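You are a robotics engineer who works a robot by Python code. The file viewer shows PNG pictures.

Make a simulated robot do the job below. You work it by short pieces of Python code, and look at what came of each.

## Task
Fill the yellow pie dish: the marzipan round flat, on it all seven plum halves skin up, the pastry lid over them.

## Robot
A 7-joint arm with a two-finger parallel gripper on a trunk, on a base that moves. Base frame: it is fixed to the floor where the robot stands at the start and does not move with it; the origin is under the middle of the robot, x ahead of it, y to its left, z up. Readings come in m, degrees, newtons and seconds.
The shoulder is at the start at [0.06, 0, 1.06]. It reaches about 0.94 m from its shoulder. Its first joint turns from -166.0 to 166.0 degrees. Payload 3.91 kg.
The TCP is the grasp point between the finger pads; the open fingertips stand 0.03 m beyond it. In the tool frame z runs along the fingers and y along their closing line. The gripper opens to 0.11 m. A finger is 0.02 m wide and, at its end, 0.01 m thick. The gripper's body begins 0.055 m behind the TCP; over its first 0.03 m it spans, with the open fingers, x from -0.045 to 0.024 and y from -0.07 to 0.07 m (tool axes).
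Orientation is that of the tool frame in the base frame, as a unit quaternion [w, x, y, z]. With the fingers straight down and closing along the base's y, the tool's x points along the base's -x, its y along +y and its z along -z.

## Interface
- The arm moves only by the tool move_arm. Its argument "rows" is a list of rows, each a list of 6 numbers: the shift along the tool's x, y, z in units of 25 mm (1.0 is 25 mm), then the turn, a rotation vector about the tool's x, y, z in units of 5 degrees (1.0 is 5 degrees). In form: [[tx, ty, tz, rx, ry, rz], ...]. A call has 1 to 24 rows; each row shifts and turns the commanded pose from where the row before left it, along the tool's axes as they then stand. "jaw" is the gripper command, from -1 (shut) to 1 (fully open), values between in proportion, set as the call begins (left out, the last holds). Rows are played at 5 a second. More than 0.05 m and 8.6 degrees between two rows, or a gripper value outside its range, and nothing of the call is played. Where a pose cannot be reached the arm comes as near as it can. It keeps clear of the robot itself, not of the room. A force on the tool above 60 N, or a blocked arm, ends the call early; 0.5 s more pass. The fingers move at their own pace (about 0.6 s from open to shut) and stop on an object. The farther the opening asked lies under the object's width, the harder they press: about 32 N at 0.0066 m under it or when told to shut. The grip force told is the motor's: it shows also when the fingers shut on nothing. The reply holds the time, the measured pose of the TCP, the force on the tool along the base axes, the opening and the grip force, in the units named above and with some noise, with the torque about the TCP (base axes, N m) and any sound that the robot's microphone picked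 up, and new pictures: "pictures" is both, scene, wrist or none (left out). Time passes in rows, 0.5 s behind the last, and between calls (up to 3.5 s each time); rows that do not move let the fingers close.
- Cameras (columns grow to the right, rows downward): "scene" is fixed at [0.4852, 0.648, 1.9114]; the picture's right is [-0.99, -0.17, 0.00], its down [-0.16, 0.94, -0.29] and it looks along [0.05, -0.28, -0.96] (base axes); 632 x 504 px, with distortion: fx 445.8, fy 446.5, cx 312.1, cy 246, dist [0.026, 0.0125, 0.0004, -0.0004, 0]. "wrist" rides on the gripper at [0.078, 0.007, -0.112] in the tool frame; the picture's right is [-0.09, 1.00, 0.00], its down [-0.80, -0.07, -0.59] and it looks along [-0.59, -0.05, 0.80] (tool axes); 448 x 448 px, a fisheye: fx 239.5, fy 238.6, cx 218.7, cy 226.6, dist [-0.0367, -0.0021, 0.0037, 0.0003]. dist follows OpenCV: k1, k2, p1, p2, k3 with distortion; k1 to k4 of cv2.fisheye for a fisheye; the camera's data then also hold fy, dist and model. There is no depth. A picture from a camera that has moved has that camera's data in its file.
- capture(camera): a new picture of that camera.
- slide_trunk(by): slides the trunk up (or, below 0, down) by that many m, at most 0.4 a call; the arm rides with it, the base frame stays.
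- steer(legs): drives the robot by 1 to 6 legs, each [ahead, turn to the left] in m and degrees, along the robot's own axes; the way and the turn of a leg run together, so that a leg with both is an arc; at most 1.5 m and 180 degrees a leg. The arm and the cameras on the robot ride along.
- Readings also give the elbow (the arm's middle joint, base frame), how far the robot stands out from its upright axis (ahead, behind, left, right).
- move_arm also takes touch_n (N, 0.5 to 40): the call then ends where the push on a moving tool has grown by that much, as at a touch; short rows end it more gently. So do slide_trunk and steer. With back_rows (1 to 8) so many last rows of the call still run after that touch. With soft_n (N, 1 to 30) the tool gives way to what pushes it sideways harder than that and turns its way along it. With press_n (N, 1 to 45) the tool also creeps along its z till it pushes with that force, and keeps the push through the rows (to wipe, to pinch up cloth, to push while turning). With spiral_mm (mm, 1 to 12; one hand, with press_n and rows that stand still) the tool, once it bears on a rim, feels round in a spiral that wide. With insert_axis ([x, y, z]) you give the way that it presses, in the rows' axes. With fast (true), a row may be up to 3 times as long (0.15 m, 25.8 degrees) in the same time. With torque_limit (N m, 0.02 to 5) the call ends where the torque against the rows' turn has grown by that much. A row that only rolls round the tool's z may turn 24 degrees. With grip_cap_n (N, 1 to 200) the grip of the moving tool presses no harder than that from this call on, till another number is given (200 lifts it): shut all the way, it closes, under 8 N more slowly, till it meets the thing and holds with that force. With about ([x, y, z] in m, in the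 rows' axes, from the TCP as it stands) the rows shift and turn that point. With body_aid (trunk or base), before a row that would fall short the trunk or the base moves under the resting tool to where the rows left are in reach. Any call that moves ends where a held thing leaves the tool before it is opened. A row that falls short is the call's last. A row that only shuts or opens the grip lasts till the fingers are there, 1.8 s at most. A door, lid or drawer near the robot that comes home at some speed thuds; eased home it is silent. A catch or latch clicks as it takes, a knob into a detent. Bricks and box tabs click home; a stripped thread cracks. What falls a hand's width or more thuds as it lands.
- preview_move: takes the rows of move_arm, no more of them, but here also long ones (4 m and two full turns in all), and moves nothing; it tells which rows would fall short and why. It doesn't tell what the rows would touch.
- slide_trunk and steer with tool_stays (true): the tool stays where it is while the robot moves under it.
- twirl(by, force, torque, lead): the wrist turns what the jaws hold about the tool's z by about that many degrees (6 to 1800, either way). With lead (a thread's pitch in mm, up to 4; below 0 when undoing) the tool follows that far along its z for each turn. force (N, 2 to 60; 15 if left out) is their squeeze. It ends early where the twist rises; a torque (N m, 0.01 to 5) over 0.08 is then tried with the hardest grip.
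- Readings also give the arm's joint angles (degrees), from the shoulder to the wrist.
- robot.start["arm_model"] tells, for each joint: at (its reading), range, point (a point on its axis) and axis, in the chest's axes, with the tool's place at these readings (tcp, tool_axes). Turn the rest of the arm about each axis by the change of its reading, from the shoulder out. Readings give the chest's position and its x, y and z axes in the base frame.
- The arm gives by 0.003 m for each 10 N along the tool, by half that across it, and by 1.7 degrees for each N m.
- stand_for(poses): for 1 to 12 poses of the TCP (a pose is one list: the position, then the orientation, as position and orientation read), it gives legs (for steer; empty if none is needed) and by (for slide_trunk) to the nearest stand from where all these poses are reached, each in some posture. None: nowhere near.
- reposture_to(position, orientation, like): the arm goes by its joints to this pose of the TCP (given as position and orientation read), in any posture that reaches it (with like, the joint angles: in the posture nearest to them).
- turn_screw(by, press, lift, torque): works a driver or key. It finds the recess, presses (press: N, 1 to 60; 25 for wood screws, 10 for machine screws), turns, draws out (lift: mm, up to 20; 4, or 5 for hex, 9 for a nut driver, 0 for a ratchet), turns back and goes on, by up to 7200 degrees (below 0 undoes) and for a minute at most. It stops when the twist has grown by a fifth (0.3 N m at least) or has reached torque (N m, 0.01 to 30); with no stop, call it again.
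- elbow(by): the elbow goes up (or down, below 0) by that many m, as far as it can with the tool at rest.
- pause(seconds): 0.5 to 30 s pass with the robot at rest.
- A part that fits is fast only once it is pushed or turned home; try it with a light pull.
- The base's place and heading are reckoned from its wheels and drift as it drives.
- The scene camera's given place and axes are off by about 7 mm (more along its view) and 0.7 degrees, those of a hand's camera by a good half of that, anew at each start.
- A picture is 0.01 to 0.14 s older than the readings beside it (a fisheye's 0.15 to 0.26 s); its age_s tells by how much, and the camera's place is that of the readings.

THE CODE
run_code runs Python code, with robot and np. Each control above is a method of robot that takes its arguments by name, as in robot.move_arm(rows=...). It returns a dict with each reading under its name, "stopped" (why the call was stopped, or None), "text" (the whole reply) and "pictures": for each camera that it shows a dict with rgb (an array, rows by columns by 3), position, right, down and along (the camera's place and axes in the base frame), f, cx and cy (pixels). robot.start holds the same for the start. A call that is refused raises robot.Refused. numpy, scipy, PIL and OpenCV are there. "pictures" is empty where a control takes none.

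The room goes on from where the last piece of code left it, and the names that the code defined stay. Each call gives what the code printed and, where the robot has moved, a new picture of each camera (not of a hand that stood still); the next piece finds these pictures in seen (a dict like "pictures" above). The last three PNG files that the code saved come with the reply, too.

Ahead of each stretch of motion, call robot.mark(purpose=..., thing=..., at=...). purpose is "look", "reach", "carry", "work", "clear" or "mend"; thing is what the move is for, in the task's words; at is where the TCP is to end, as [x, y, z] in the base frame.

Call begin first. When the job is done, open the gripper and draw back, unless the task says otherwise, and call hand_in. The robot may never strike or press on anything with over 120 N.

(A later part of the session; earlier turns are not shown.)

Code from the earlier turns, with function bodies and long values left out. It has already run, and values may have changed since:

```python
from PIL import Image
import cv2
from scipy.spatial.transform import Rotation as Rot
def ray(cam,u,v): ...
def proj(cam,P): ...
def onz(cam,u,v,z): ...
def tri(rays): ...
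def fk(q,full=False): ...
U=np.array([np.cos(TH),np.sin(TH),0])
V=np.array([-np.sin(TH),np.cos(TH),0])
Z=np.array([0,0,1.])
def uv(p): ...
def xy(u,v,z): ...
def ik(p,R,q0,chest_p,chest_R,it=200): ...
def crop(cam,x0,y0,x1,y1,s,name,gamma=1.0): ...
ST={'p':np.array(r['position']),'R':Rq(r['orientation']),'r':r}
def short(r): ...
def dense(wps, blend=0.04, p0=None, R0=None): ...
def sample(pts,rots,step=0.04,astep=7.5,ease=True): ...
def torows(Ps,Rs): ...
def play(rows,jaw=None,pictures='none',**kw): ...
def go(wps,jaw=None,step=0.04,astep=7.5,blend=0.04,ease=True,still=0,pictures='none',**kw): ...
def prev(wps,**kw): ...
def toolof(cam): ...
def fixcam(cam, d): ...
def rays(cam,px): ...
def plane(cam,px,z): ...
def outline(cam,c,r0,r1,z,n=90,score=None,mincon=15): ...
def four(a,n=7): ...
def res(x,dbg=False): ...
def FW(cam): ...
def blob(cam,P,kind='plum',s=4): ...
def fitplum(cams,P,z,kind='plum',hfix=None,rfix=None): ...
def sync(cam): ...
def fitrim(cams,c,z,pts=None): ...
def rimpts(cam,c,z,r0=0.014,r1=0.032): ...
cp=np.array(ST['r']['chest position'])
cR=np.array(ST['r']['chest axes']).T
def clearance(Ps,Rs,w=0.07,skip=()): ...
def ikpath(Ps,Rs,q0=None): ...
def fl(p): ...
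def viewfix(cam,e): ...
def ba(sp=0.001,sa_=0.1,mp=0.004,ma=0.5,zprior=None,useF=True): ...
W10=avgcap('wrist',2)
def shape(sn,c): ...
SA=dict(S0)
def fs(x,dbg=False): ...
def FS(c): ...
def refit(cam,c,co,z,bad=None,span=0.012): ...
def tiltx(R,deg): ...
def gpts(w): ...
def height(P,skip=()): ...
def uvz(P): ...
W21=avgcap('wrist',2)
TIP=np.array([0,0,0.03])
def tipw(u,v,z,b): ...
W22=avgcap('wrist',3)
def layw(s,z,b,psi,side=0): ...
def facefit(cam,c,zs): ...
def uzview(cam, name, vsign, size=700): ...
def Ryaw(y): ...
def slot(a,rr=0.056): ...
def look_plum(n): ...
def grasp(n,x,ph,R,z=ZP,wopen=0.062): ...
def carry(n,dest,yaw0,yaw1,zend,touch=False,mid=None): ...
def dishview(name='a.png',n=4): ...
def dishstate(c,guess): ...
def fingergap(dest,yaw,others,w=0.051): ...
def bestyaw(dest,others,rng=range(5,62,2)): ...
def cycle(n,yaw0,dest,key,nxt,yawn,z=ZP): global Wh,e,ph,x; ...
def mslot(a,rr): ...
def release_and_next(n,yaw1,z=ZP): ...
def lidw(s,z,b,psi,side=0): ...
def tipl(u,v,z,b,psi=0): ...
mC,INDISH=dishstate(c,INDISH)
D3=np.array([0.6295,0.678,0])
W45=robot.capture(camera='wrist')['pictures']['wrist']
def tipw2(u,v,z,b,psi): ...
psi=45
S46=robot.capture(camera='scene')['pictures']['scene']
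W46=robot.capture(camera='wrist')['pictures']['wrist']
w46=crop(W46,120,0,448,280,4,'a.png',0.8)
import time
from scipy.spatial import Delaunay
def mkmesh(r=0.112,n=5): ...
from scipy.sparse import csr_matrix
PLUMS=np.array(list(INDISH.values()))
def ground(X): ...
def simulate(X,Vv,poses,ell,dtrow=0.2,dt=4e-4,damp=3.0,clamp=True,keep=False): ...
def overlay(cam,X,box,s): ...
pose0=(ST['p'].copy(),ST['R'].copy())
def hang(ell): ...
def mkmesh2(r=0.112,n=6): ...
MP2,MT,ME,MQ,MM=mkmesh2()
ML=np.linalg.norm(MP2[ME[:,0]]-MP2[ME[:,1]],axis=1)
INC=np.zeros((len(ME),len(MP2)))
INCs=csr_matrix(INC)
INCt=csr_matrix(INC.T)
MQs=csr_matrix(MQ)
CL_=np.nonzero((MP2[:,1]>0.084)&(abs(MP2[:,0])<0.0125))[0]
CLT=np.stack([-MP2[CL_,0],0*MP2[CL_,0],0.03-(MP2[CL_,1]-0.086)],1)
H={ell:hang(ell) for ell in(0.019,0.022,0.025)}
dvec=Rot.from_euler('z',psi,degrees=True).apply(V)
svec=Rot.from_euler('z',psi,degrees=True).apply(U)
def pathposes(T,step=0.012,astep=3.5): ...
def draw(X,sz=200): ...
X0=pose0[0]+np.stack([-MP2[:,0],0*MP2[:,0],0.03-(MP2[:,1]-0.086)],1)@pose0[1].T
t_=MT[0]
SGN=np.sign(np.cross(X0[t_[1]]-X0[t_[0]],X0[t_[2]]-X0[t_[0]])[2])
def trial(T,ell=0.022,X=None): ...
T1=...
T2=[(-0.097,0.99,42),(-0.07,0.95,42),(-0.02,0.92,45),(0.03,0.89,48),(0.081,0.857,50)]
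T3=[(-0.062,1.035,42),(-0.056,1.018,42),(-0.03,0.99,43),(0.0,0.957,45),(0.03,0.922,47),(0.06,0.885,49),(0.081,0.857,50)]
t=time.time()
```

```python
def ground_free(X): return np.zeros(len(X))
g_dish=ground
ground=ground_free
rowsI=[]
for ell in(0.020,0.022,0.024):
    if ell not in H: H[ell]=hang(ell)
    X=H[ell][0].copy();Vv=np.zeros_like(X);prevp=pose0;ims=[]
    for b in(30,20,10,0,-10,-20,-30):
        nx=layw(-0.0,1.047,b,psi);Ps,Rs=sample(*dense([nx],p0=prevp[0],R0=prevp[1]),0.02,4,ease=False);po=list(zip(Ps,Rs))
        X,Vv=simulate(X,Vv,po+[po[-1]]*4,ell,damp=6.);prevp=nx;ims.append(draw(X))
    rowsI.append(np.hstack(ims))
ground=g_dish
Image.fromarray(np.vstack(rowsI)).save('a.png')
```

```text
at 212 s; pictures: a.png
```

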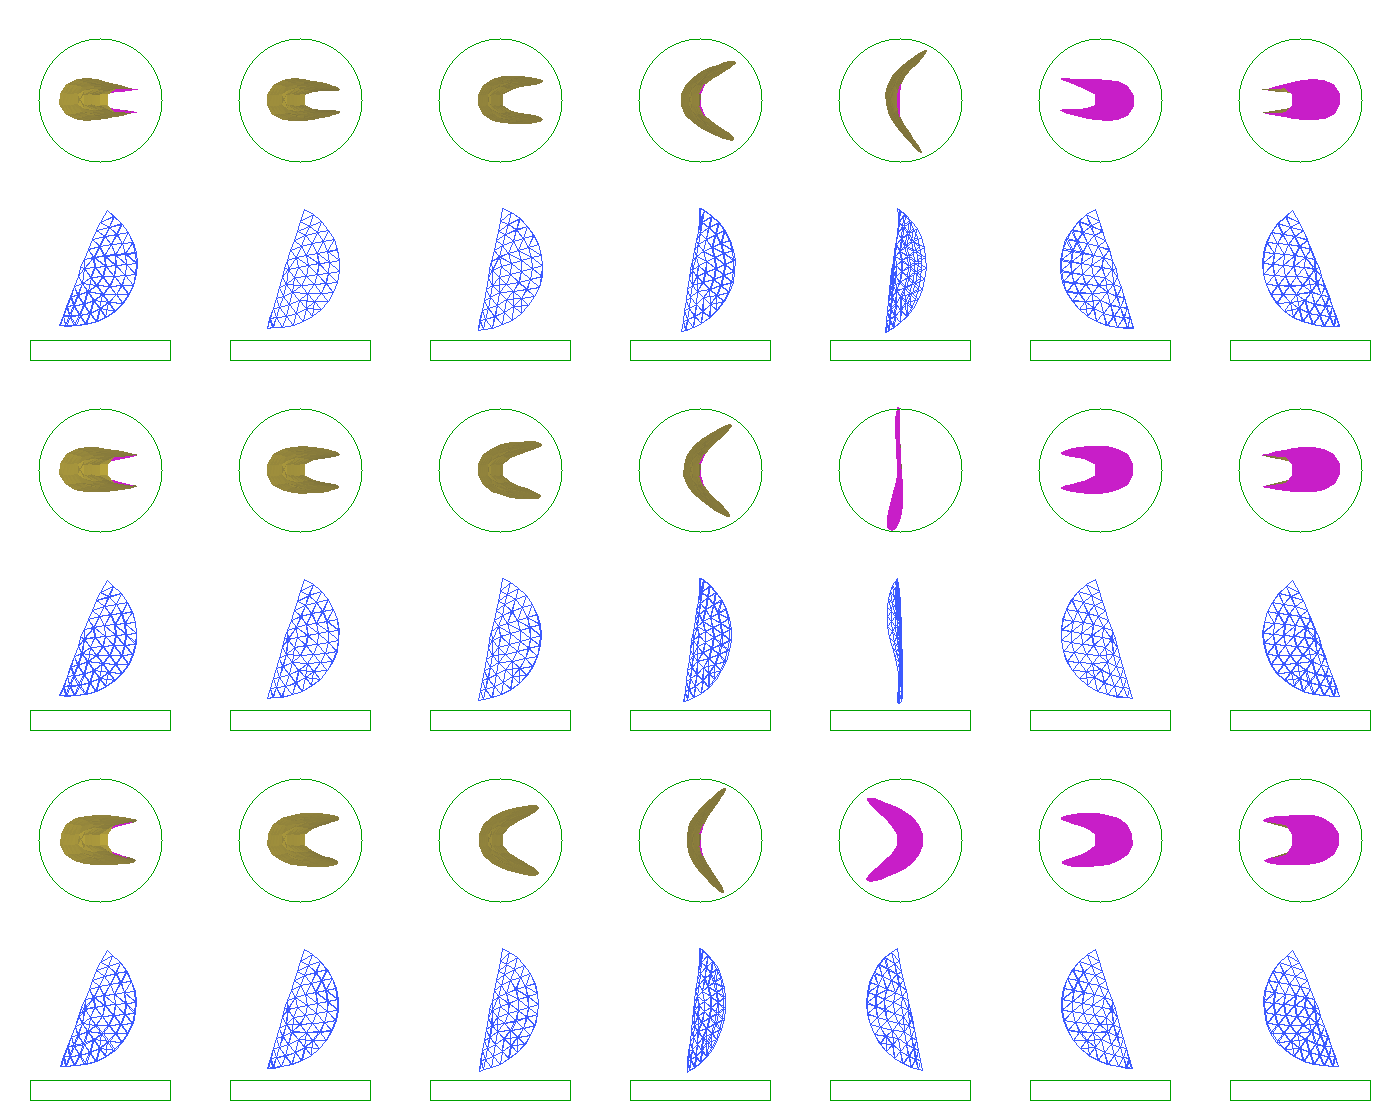

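```python
def pin(cam,fw,f=330,size=560):
    X,Y=np.meshgrid(np.arange(size)-size/2,np.arange(size)-size/2)
    fw=fw/np.linalg.norm(fw);rt=np.cross(fw,Z);rt/=np.linalg.norm(rt);up=np.cross(rt,fw)
    D=fw*f+X[...,None]*rt-Y[...,None]*up
    px=proj(cam,cam['position']+D.reshape(-1,3)/1000).astype(np.float32)
    im=cv2.remap(cam['rgb'],px[:,0].reshape(X.shape),px[:,1].reshape(X.shape),cv2.INTER_CUBIC)
    def rayf(x,y):
        d=fw*f+(x-size/2)*rt-(y-size/2)*up;return cam['position'],d/np.linalg.norm(d)
    return im,rayf
tgt=xy(0.88,-0.2,1.3)
PV={};ims=[]
for nm,Wx in(('22',W22),('21',W21),('45',W45),('10',W10)):
    c_=FW(Wx);im,rf=pin(c_,tgt-c_['position']);PV[nm]=rf;ims.append(im);print(nm,uvz(c_['position']))
Image.fromarray(np.vstack([np.hstack(ims[:2]),np.hstack(ims[2:])])).save('a.png')
sS=crop(SA,130,0,230,100,8,'b.png')
```

```text
22 [0.6387 0.662  1.0996]
21 [0.5549 0.3912 0.8968]
45 [0.5721 0.3903 0.8976]
10 [0.8089 0.3812 0.8319]
at 212 s; pictures: a.png, b.png
```

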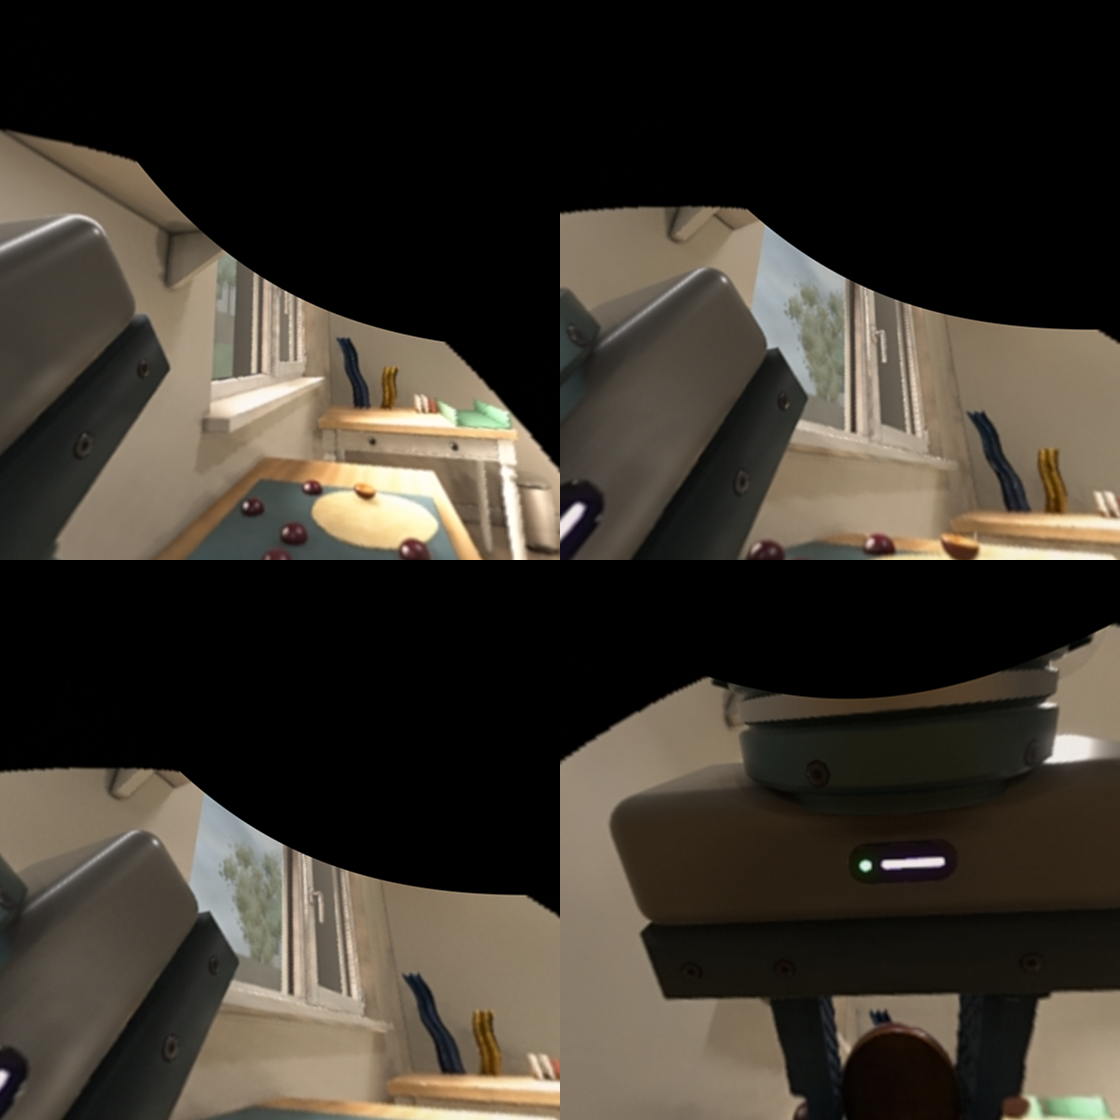

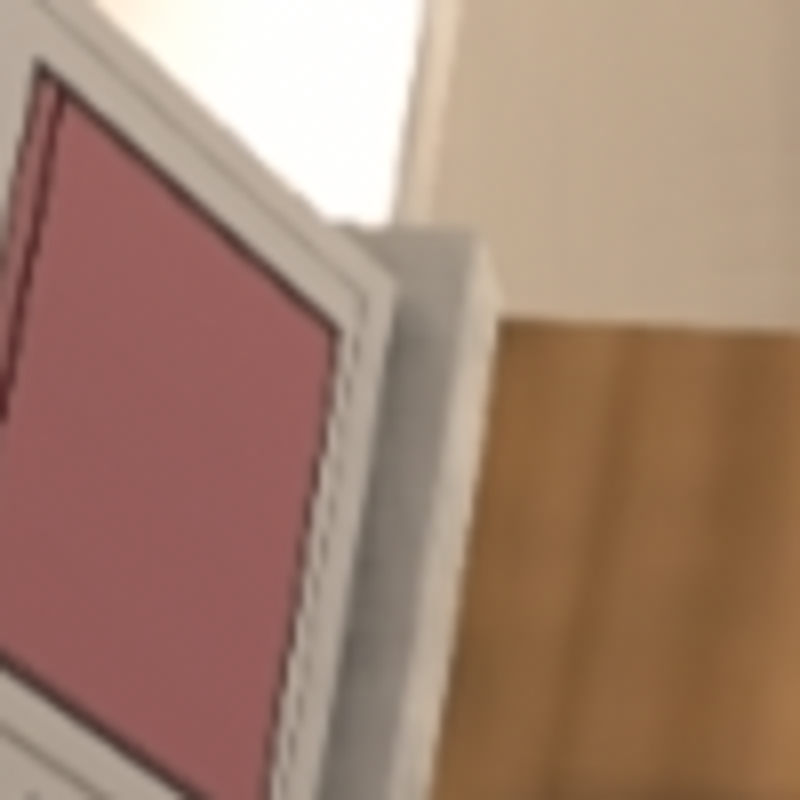

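```python
P,e=tri([PV['22'](170,287),PV['21'](680-560,240)]);print('bracket foot',uvz(P),e);uw=uv(P)[0]
for q in[(169,236),(80,181),(10,133)]:
    o,d=PV['22'](*q);print('underside at wall',uvz(o+d*(uw+0.003-o@U)/(d@U)),uvz(o+d*(0.97-o@U)/(d@U)))
c_=FS(SA)
for z in(1.28,1.30,1.32,1.35):
    print(z,[uvz(onz(c_,*q,z)).round(3) for q in(sS(498,298),sS(432,790),(124,480))])
o,d=ray(FW(W46),*w46(200,320));print('table back edge',uvz(onz(FW(W46),*w46(200,322),0.802)))
```

```text
bracket foot [0.988  0.1459 1.2218] [0.004708811571409596, 0.004708811571409643]
underside at wall [0.991  0.1625 1.3117] [0.97   0.1923 1.299 ]
underside at wall [0.991  0.3589 1.3169] [0.97   0.377  1.3039]
underside at wall [0.991  0.447  1.3242] [0.97   0.4598 1.3108]
1.28 [array([0.784, 0.009, 1.28 ]), array([0.783, 0.13 , 1.28 ]), array([0.787, 0.691, 1.28 ])]
1.3 [array([0.777, 0.026, 1.3  ]), array([0.776, 0.143, 1.3  ]), array([0.78 , 0.687, 1.3  ])]
1.32 [array([0.77 , 0.044, 1.32 ]), array([0.769, 0.157, 1.32 ]), array([0.773, 0.683, 1.32 ])]
1.35 [array([0.759, 0.07 , 1.35 ]), array([0.759, 0.177, 1.35 ]), array([0.762, 0.676, 1.35 ])]
table back edge [0.9796 0.2097 0.802 ]
at 212 s; pictures: none, as the robot has not moved
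```

```python
def setpsi(p):
    global psi,dvec,svec
    psi=p;dvec=Rot.from_euler('z',psi,degrees=True).apply(V);svec=Rot.from_euler('z',psi,degrees=True).apply(U)
setpsi(10)
def pathposes(T,step=0.012,astep=4.5,start=None):
    st=pose0 if start is None else start
    Ps,Rs=sample(*dense([layw(t[0],t[1],t[2],t[3] if len(t)>3 else psi) for t in T],0.012,p0=st[0],R0=st[1]),step,astep);return list(zip(Ps,Rs))
def prep(T,ell):
    po=pathposes(T,0.02,5);X,Vv=simulate(H[ell][0].copy(),np.zeros((len(MP2),3)),po+[po[-1]]*8,ell,damp=4.);return X,po[-1]
def trial2(X,start,T,ell,show=True):
    po=pathposes(T,start=start);X,Vv,out=simulate(X.copy(),np.zeros_like(X),po+[po[-1]]*2,ell,keep=True,damp=2.)
    Xe,_=simulate(X,Vv,[po[-1]]*5,ell,clamp=False,damp=4.)
    n=np.cross(Xe[MT[:,1]]-Xe[MT[:,0]],Xe[MT[:,2]]-Xe[MT[:,0]])*SGN;c=(Xe*MM[:,None]).sum(0)/MM.sum()-D3
    print(ell,len(po),'centre',round(c@dvec,4),round(c@svec,4),'zmax',Xe[:,2].max().round(3),'zmin',Xe[:,2].min().round(3),'area',round(n[:,2].sum()/2/MM.sum(),3))
    idx=np.linspace(0,len(out)-3,6).astype(int);return np.hstack([draw(out[i]) for i in idx]+[draw(Xe)])
ell=0.022
XA,sA=prep([(-0.10,1.047,-4)],ell)
XB,sB=prep([(-0.13,1.047,-15),(-0.13,1.047,-15.1),(-0.125,1.045,3)],ell)
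XC,sC=prep([(-0.14,1.047,-15)],ell)
tail=[(-0.015,0.945,22),(0.02,0.912,30),(0.055,0.88,35),(0.079,0.859,38)]
ims=[trial2(XA,sA,[(-0.098,1.03,-4),(-0.075,1.005,0),(-0.045,0.975,10)]+tail,ell),
     trial2(XB,sB,[(-0.12,1.032,3),(-0.085,1.012,8),(-0.05,0.98,14)]+tail,ell),
     trial2(XC,sC,[(-0.14,1.032,-8),(-0.09,1.022,5),(-0.05,0.985,14)]+tail,ell)]
Image.fromarray(np.vstack(ims)).save('a.png')
```

```text
0.022 26 centre -0.0002 -0.001 zmax 0.886 zmin 0.821 area 0.525
0.022 27 centre 0.0197 -0.0012 zmax 0.841 zmin 0.821 area 0.978
0.022 30 centre 0.013 0.0086 zmax 0.841 zmin 0.817 area 0.98
at 212 s; pictures: a.png
```

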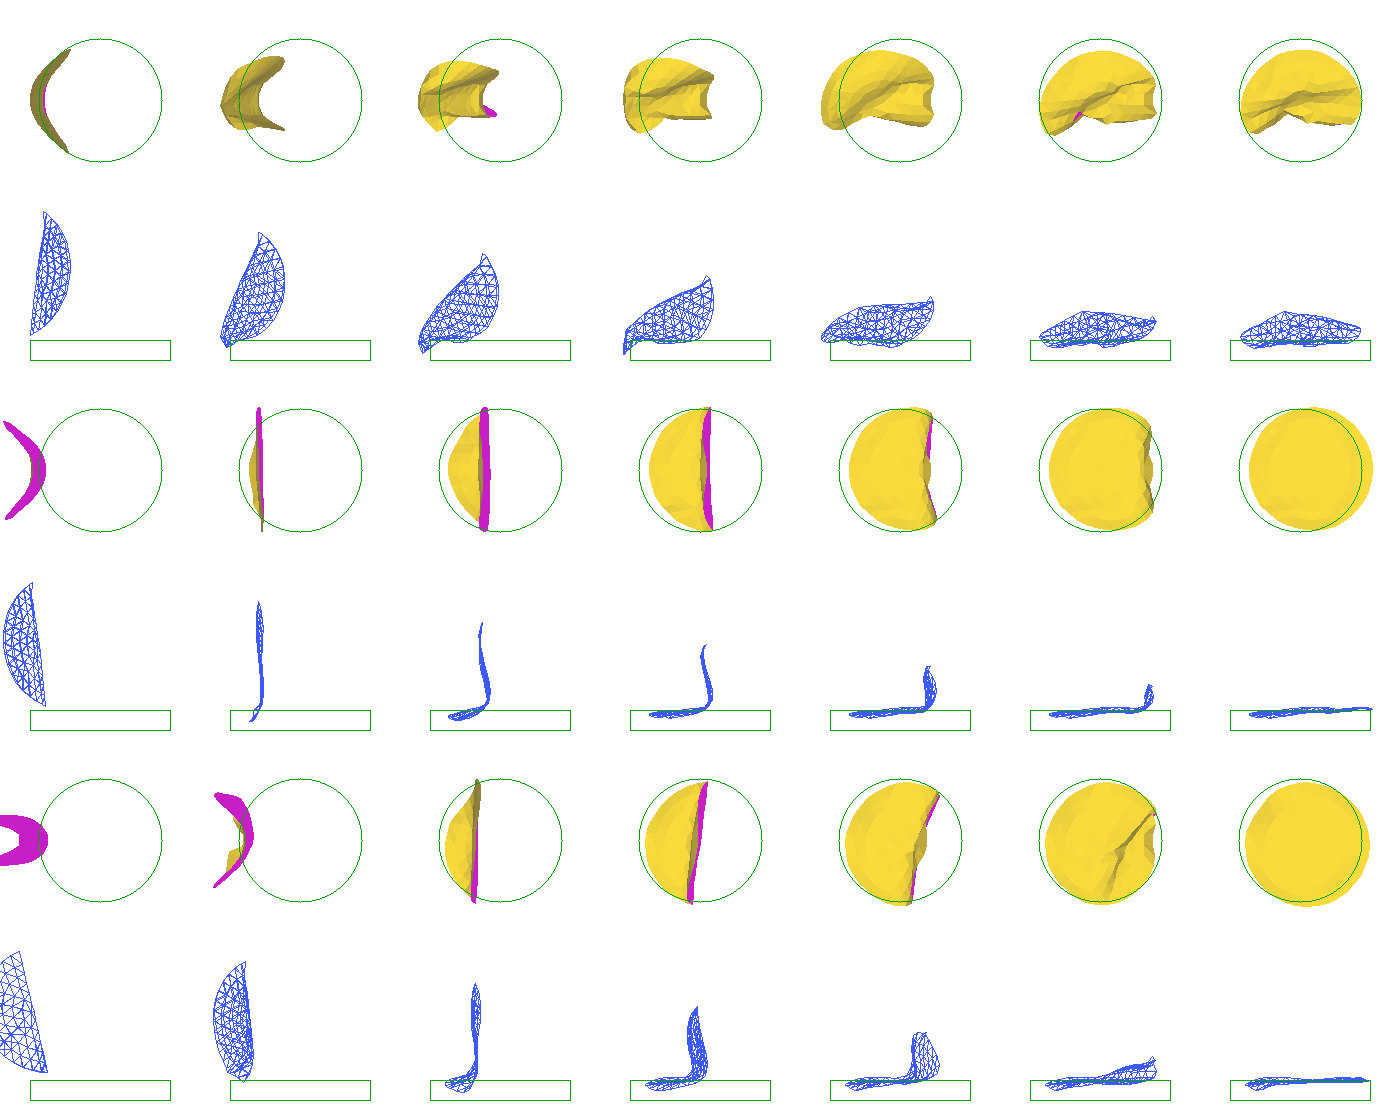

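```python
setpsi(3)
PRE=[(-0.135,1.046,28,14),(-0.16,1.044,-18)]
tail=[(-0.012,0.945,22),(0.025,0.91,28),(0.058,0.878,31),(0.078,0.858,33)]
def shelfgap(poses,q):
    worst=(9,)
    for i,(p,R) in enumerate(poses):
        q,e=ik(p,R,q,cp,cR,80);_,_,pts,_=fk(q,True);el=cp+cR@pts[3];wr=cp+cR@pts[5]
        for t in np.linspace(0,1,12):
            a=uvz(el+t*(wr-el));g=np.hypot(max(0.773-a[0],0),max(1.31-a[2],0))
            if g<worst[0]:worst=(round(g,3),i,round(t,2))
        if e>1e-3:print('short',i,e)
    return worst,q
po=pathposes(PRE,0.02,5);print(len(po));g,q=shelfgap(po,np.array(ST['r']['joint angles']));print(g,q.round())
ims=[];PREP={}
for ell in(0.020,0.022,0.024):
    X,st=prep(PRE,ell);PREP[ell]=(X,st);print(ell,'bottom s',((X[np.argmin(X[:,2])]-D3)@dvec).round(3),X[:,2].min().round(3))
for ell in(0.020,0.022,0.024):
    for s0 in(-0.165,-0.15,-0.135):
        T=[(s0,1.042,0),(s0+0.004,1.028,3),(s0+0.04,1.005,8),(-0.055,0.975,15)]+tail
        print(s0,end=' ');im=trial2(*PREP[ell],T,ell)
        if ell==0.022: ims.append(im)
print(shelfgap(pathposes(T,start=st),q))
Image.fromarray(np.vstack(ims)).save('a.png')
```

```text
19
(np.float64(0.06), 14, np.float64(1.0)) [-33.  23. -28.  98.  32.  64.  -9.]
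0.02 bottom s -0.106 0.853
0.022 bottom s -0.106 0.853
0.024 bottom s -0.106 0.853
-0.165 0.02 34 centre -0.0039 0.0001 zmax 0.84 zmin 0.831 area 0.984
-0.15 0.02 32 centre -0.0032 0.0033 zmax 0.84 zmin 0.831 area 0.985
-0.135 0.02 31 centre 0.0156 -0.0065 zmax 0.84 zmin 0.82 area 0.968
-0.165 0.022 34 centre -0.0039 0.0014 zmax 0.84 zmin 0.831 area 0.986
-0.15 0.022 32 centre -0.004 0.0003 zmax 0.84 zmin 0.832 area 0.985
-0.135 0.022 31 centre 0.0194 -0.0002 zmax 0.842 zmin 0.82 area 0.978
-0.165 0.024 34 centre -0.004 0.0008 zmax 0.84 zmin 0.832 area 0.987
-0.15 0.024 32 centre -0.004 0.001 zmax 0.84 zmin 0.832 area 0.987
-0.135 0.024 31 centre 0.0081 0.0152 zmax 0.841 zmin 0.822 area 0.984
((np.float64(0.064), 3, np.float64(1.0)), array([-56.7649,  75.9971, -32.1332,  35.2393,   6.7362,  94.9347,  39.984 ]))
at 212 s; pictures: a.png
```

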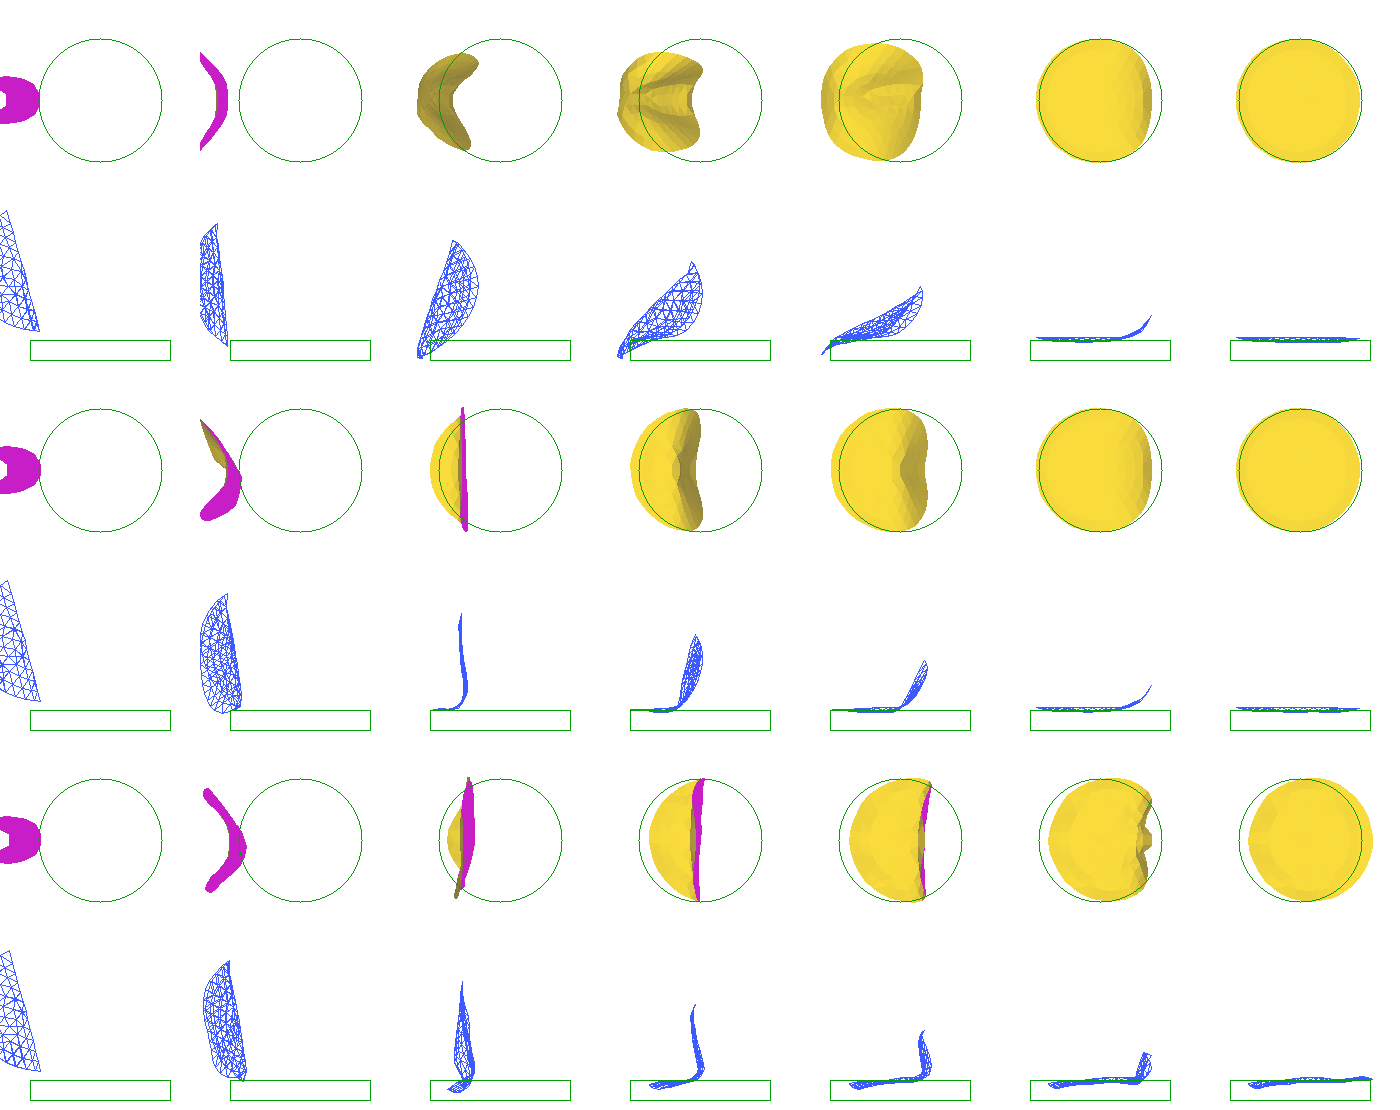

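```python
def pathposes(T,step=0.012,astep=4.5,start=None):
    st=pose0 if start is None else start
    Ps,Rs=sample(*dense([layw(t[0],t[1],t[2],t[3] if len(t)>3 else psi,t[4] if len(t)>4 else 0) for t in T],0.012,p0=st[0],R0=st[1]),step,astep);return list(zip(Ps,Rs))
PRE=[(-0.135,1.045,27,14,-0.02),(-0.16,1.042,-16,3,-0.008)]
po=pathposes(PRE,0.02,4.2);print(len(po));g,q=shelfgap(po,np.array(ST['r']['joint angles']));print(g,q.round())
rows=torows([p for p,_ in po],[R for _,R in po]);pv=robot.preview_move(rows=rows)['text'];print(pv)
if 'every row' in pv and g[0]>0.068:
    robot.mark(purpose='carry',thing='pastry lid, hung so that its sides do not tuck under',at=fl(po[-1][0]))
    r=play(rows+[[0]*6])
    _=robot.capture(camera='scene')
    S47=robot.capture(camera='scene')['pictures']['scene'];s47=crop(S47,140,240,350,470,4,'b.png',0.8)
    W47=robot.capture(camera='wrist')['pictures']['wrist'];w47=crop(W47,40,0,448,280,3,'a.png',0.8)
    print(uvz(ST['p']+ST['R']@TIP))
```

```text
21
(np.float64(0.07), 16, np.float64(1.0)) [-35.  22. -30.  99.  30.  63.  -8.]
every row is in reach
t 220.4 p [0.6518, 0.5116, 1.0738] F [0.4, 0.5, -0.6] T [-0.07, -0.02, -0.02] w 0.0023 gf 9.6 q [-36.0, 22.2, -30.7, 99.0, 30.7, 63.0, -7.6] stop None
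   > joints allow a turn about the tool's z of: [200.0, -180.0]
[0.7108 0.4336 1.045 ]
at 223 s; pictures: scene, wrist, b.png, a.png
```

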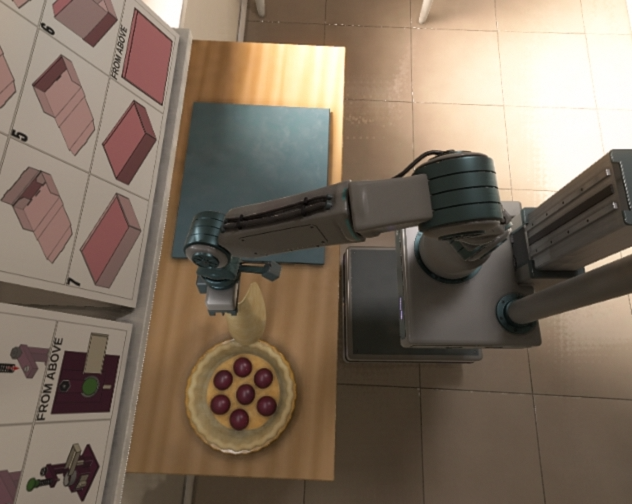

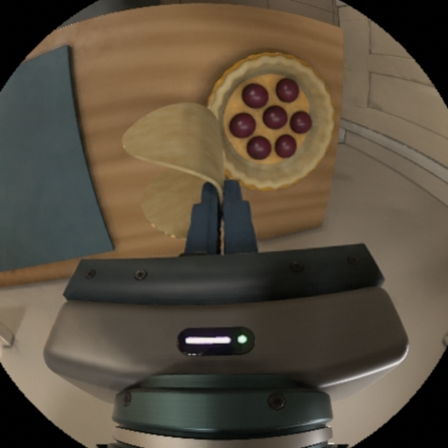

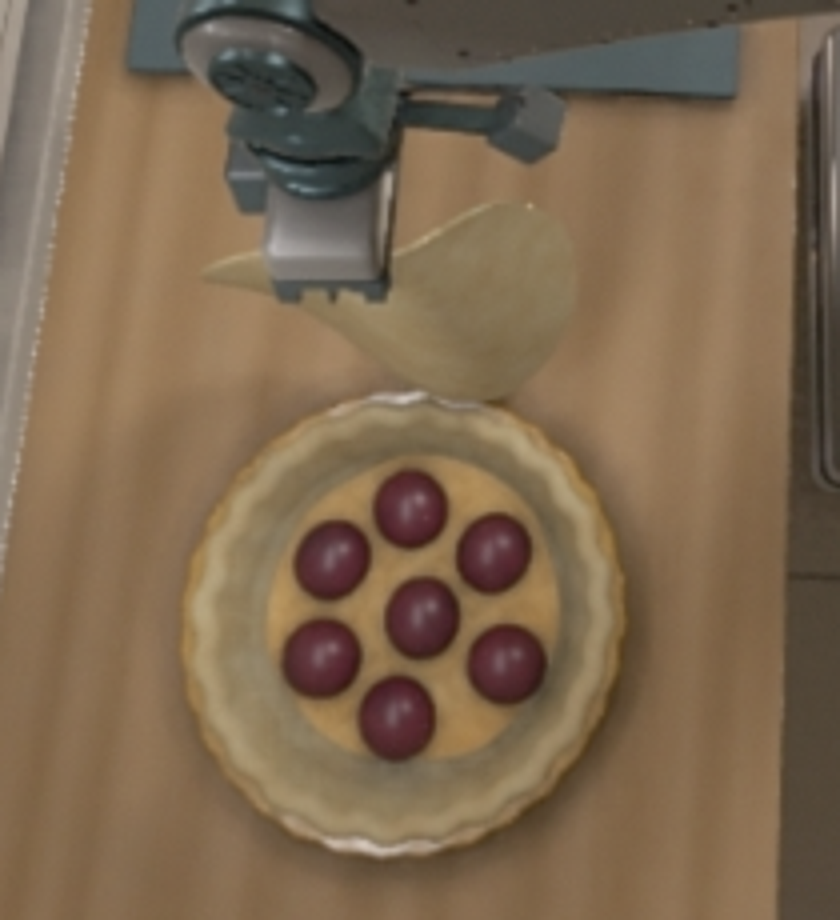

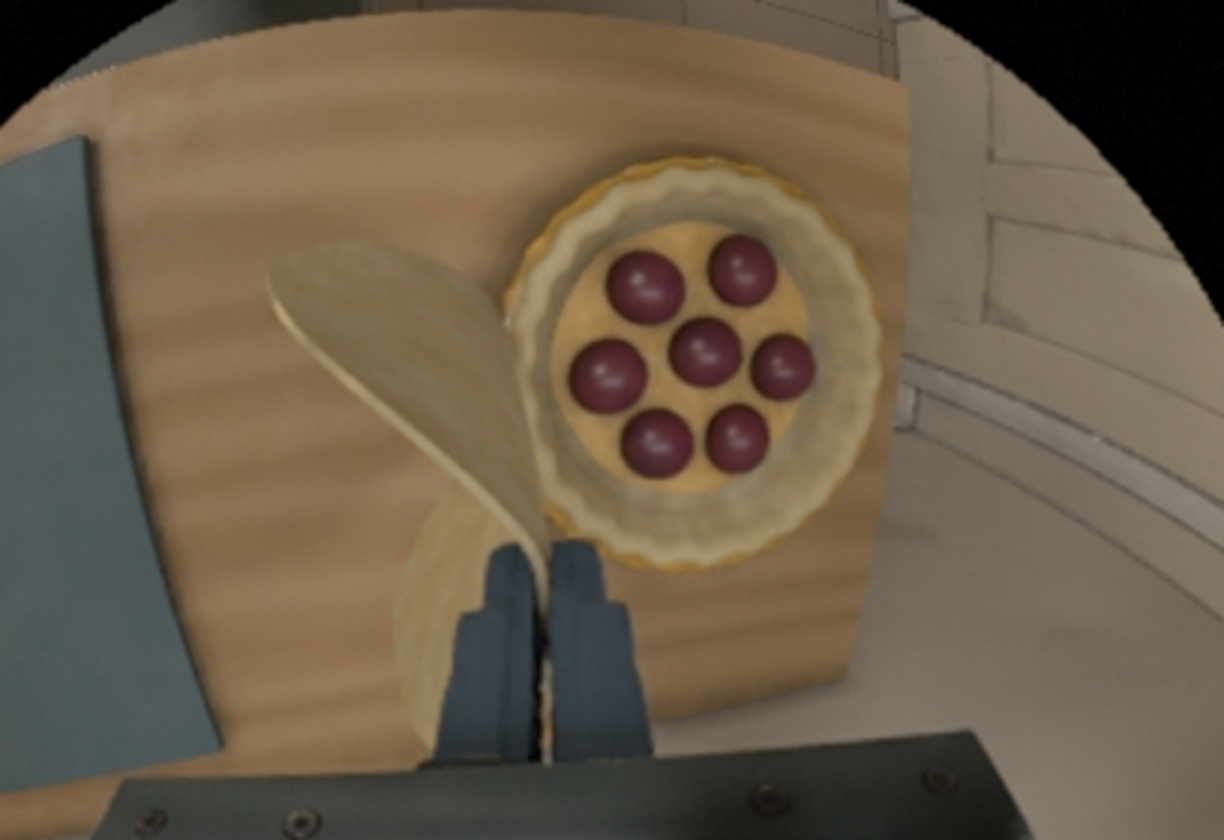

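```python
caps=[]
for i in range(4):
    w_=robot.capture(camera='wrist')['pictures']['wrist'];s_=robot.capture(camera='scene')['pictures']['scene'];caps.append((w_,s_))
pose1=(ST['p'].copy(),ST['R'].copy())
PREP={}
for ell in(0.021,0.023,0.025):
    if ell not in H: H[ell]=hang(ell)
    po2=po[:-1]+[pose1];X,Vv=simulate(H[ell][0].copy(),np.zeros((len(MP2),3)),po2+[pose1]*8,ell,damp=4.);PREP[ell]=(X,pose1)
Image.fromarray(np.vstack([np.hstack([overlay(FW(w_),PREP[l][0],(100,60,300,250),2) for (w_,s_),l in zip(caps[1:],PREP)]),
  np.hstack([overlay(FS(s_),PREP[l][0],(190,265,290,360),4) for (w_,s_),l in zip(caps[1:],PREP)])])).save('a.png')
Image.fromarray(np.hstack([cv2.resize(s_['rgb'][265:360,190:290],None,fx=3,fy=3,interpolation=cv2.INTER_CUBIC) for w_,s_ in caps])).save('b.png')
```

```text
at 228 s; pictures: a.png, b.png
```

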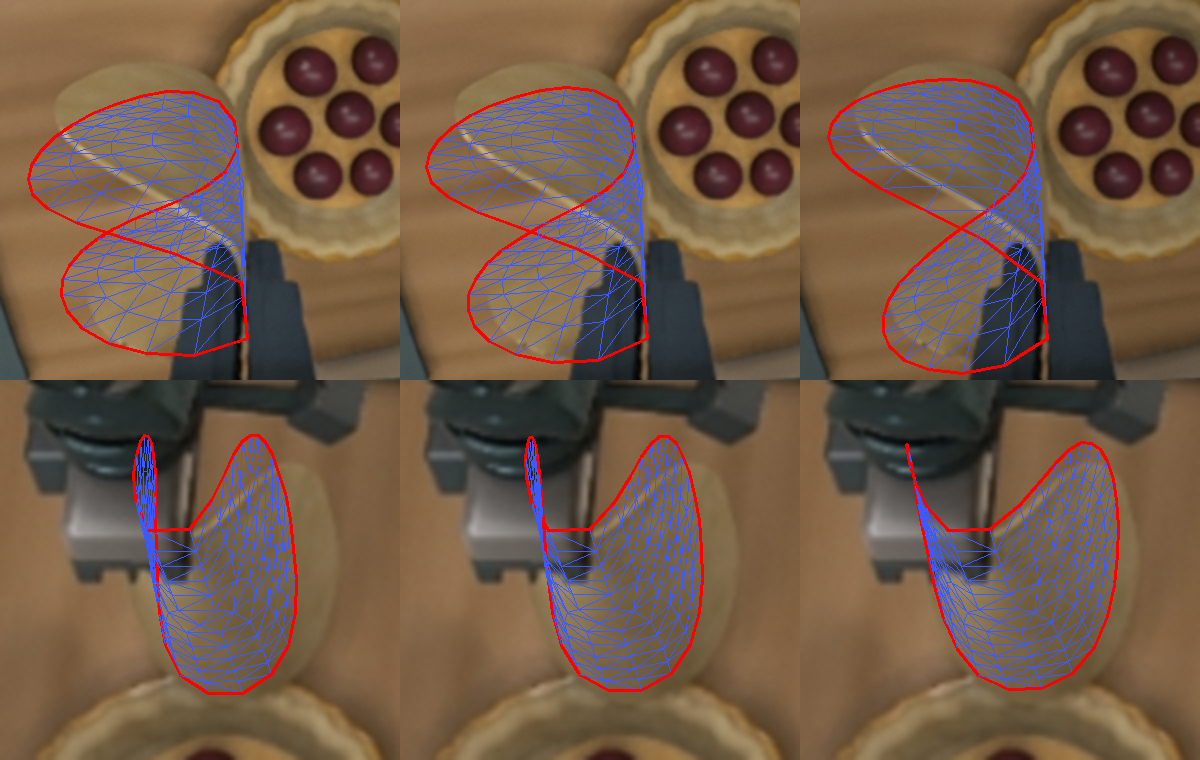

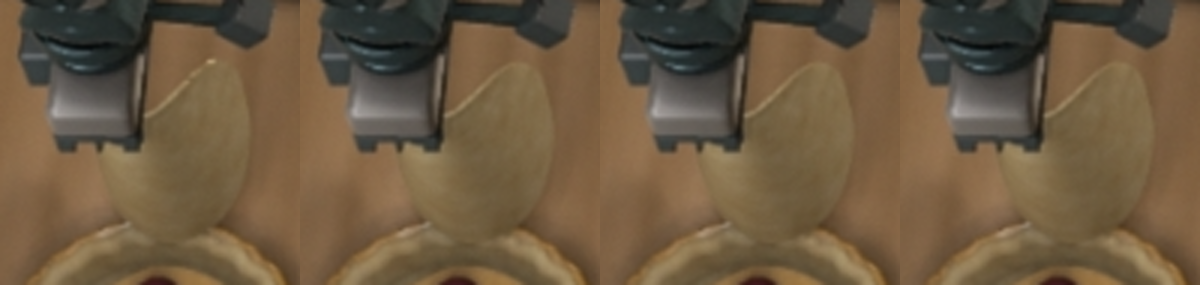

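```python
for ell in(0.027,):
    H[ell]=hang(ell);X,Vv=simulate(H[ell][0].copy(),np.zeros((len(MP2),3)),po[:-1]+[pose1]*9,ell,damp=4.);PREP[ell]=(X,pose1)
tail=[(-0.012,0.945,22),(0.025,0.91,28),(0.058,0.878,31),(0.081,0.858,33)]
def mkT(s0,b0): return [(s0,1.041,b0,psi,-0.006),(s0+0.006,1.027,b0+2,psi,-0.004),(s0+0.042,1.003,b0+8,psi,-0.002),(-0.06,0.974,13)]+tail
import io,contextlib
t=time.time();KEEP={}
for b0,s0 in[(-8,-0.163),(-8,-0.153),(-3,-0.152),(-3,-0.142)]:
    print('b0',b0,'s0',s0)
    for ell in(0.023,0.025,0.027):
        KEEP[b0,s0,ell]=trial2(*PREP[ell],mkT(s0,b0),ell)
print(time.time()-t)
Image.fromarray(np.vstack([KEEP[k] for k in KEEP if k[2]==0.025])).save('a.png')
```

```text
b0 -8 s0 -0.163
0.023 32 centre -0.0009 0.0002 zmax 0.84 zmin 0.832 area 0.986
0.025 32 centre -0.0007 0.0002 zmax 0.84 zmin 0.832 area 0.987
0.027 32 centre -0.0008 0.0002 zmax 0.84 zmin 0.832 area 0.988
b0 -8 s0 -0.153
0.023 31 centre 0.001 0.007 zmax 0.84 zmin 0.832 area 0.987
0.025 31 centre -0.0008 -0.0016 zmax 0.84 zmin 0.832 area 0.987
0.027 31 centre -0.0008 -0.0011 zmax 0.84 zmin 0.832 area 0.988
b0 -3 s0 -0.152
0.023 32 centre -0.0008 -0.0021 zmax 0.84 zmin 0.832 area 0.985
0.025 32 centre -0.0009 -0.0011 zmax 0.84 zmin 0.832 area 0.987
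0.027 32 centre -0.0007 0.0002 zmax 0.84 zmin 0.832 area 0.988
b0 -3 s0 -0.142
0.023 31 centre -0.001 0.0 zmax 0.84 zmin 0.832 area 0.986
0.025 31 centre 0.0095 0.0115 zmax 0.84 zmin 0.821 area 0.985
0.027 31 centre -0.0008 -0.0011 zmax 0.84 zmin 0.832 area 0.988
90.43380856513977
at 228 s; pictures: a.png
```

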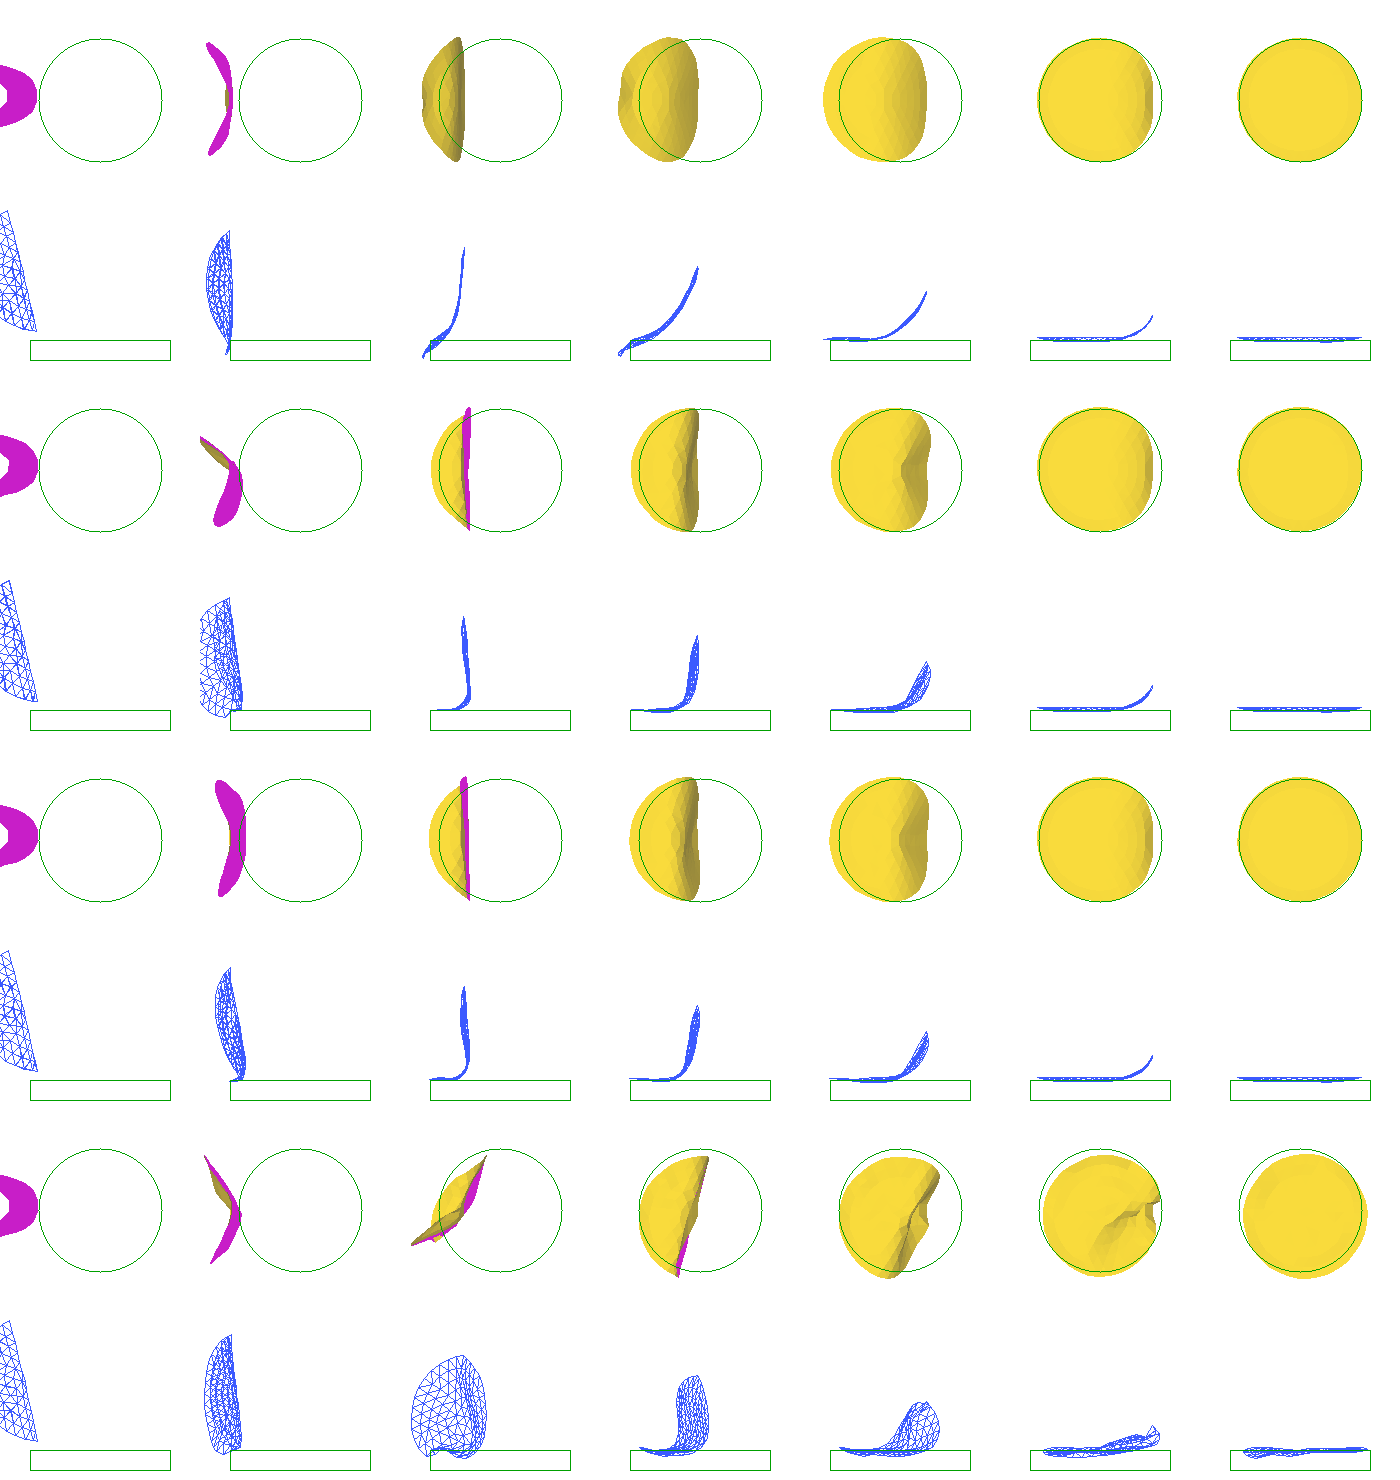

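```python
T=mkT(-0.161,-8)
poL=pathposes(T,start=pose1);print(len(poL),shelfgap(poL,np.array(ST['r']['joint angles'])))
ss=[(p+R@TIP-D3)@dvec for p,R in poL];k1=int(np.argmin(abs(np.array(ss)+0.05)));print(k1,ss[k1])
rowsD=torows([p for p,_ in poL],[R for _,R in poL])
robot.mark(purpose='carry',thing='pastry lid, laid over the plum halves',at=fl(poL[-1][0]))
r=play(rowsD[:k1])
S48=robot.capture(camera='scene')['pictures']['scene'];s48=crop(S48,140,280,350,470,5,'b.png',0.8)
W48=robot.capture(camera='wrist')['pictures']['wrist'];w48=crop(W48,60,0,448,280,3,'a.png',0.8)
print(uvz(ST['p']+ST['R']@TIP))
```

```text
32 ((np.float64(0.069), 2, np.float64(1.0)), array([-56.9845,  77.0413, -34.2401,  33.4757,   8.8184,  96.0049,  39.5826]))
15 -0.049398282212575195
t 231.1 p [0.635, 0.6371, 0.9954] F [-0.5, -0.5, -0.1] T [-0.02, 0.03, 0.0] w 0.0023 gf 10.0 q [-56.2, 43.0, -34.2, 81.0, 9.9, 69.0, 23.3] stop None
   > joints allow a turn about the tool's z of: [180.0, -220.0]
[0.7108 0.5441 0.9664]
at 232 s; pictures: scene, wrist, b.png, a.png
```

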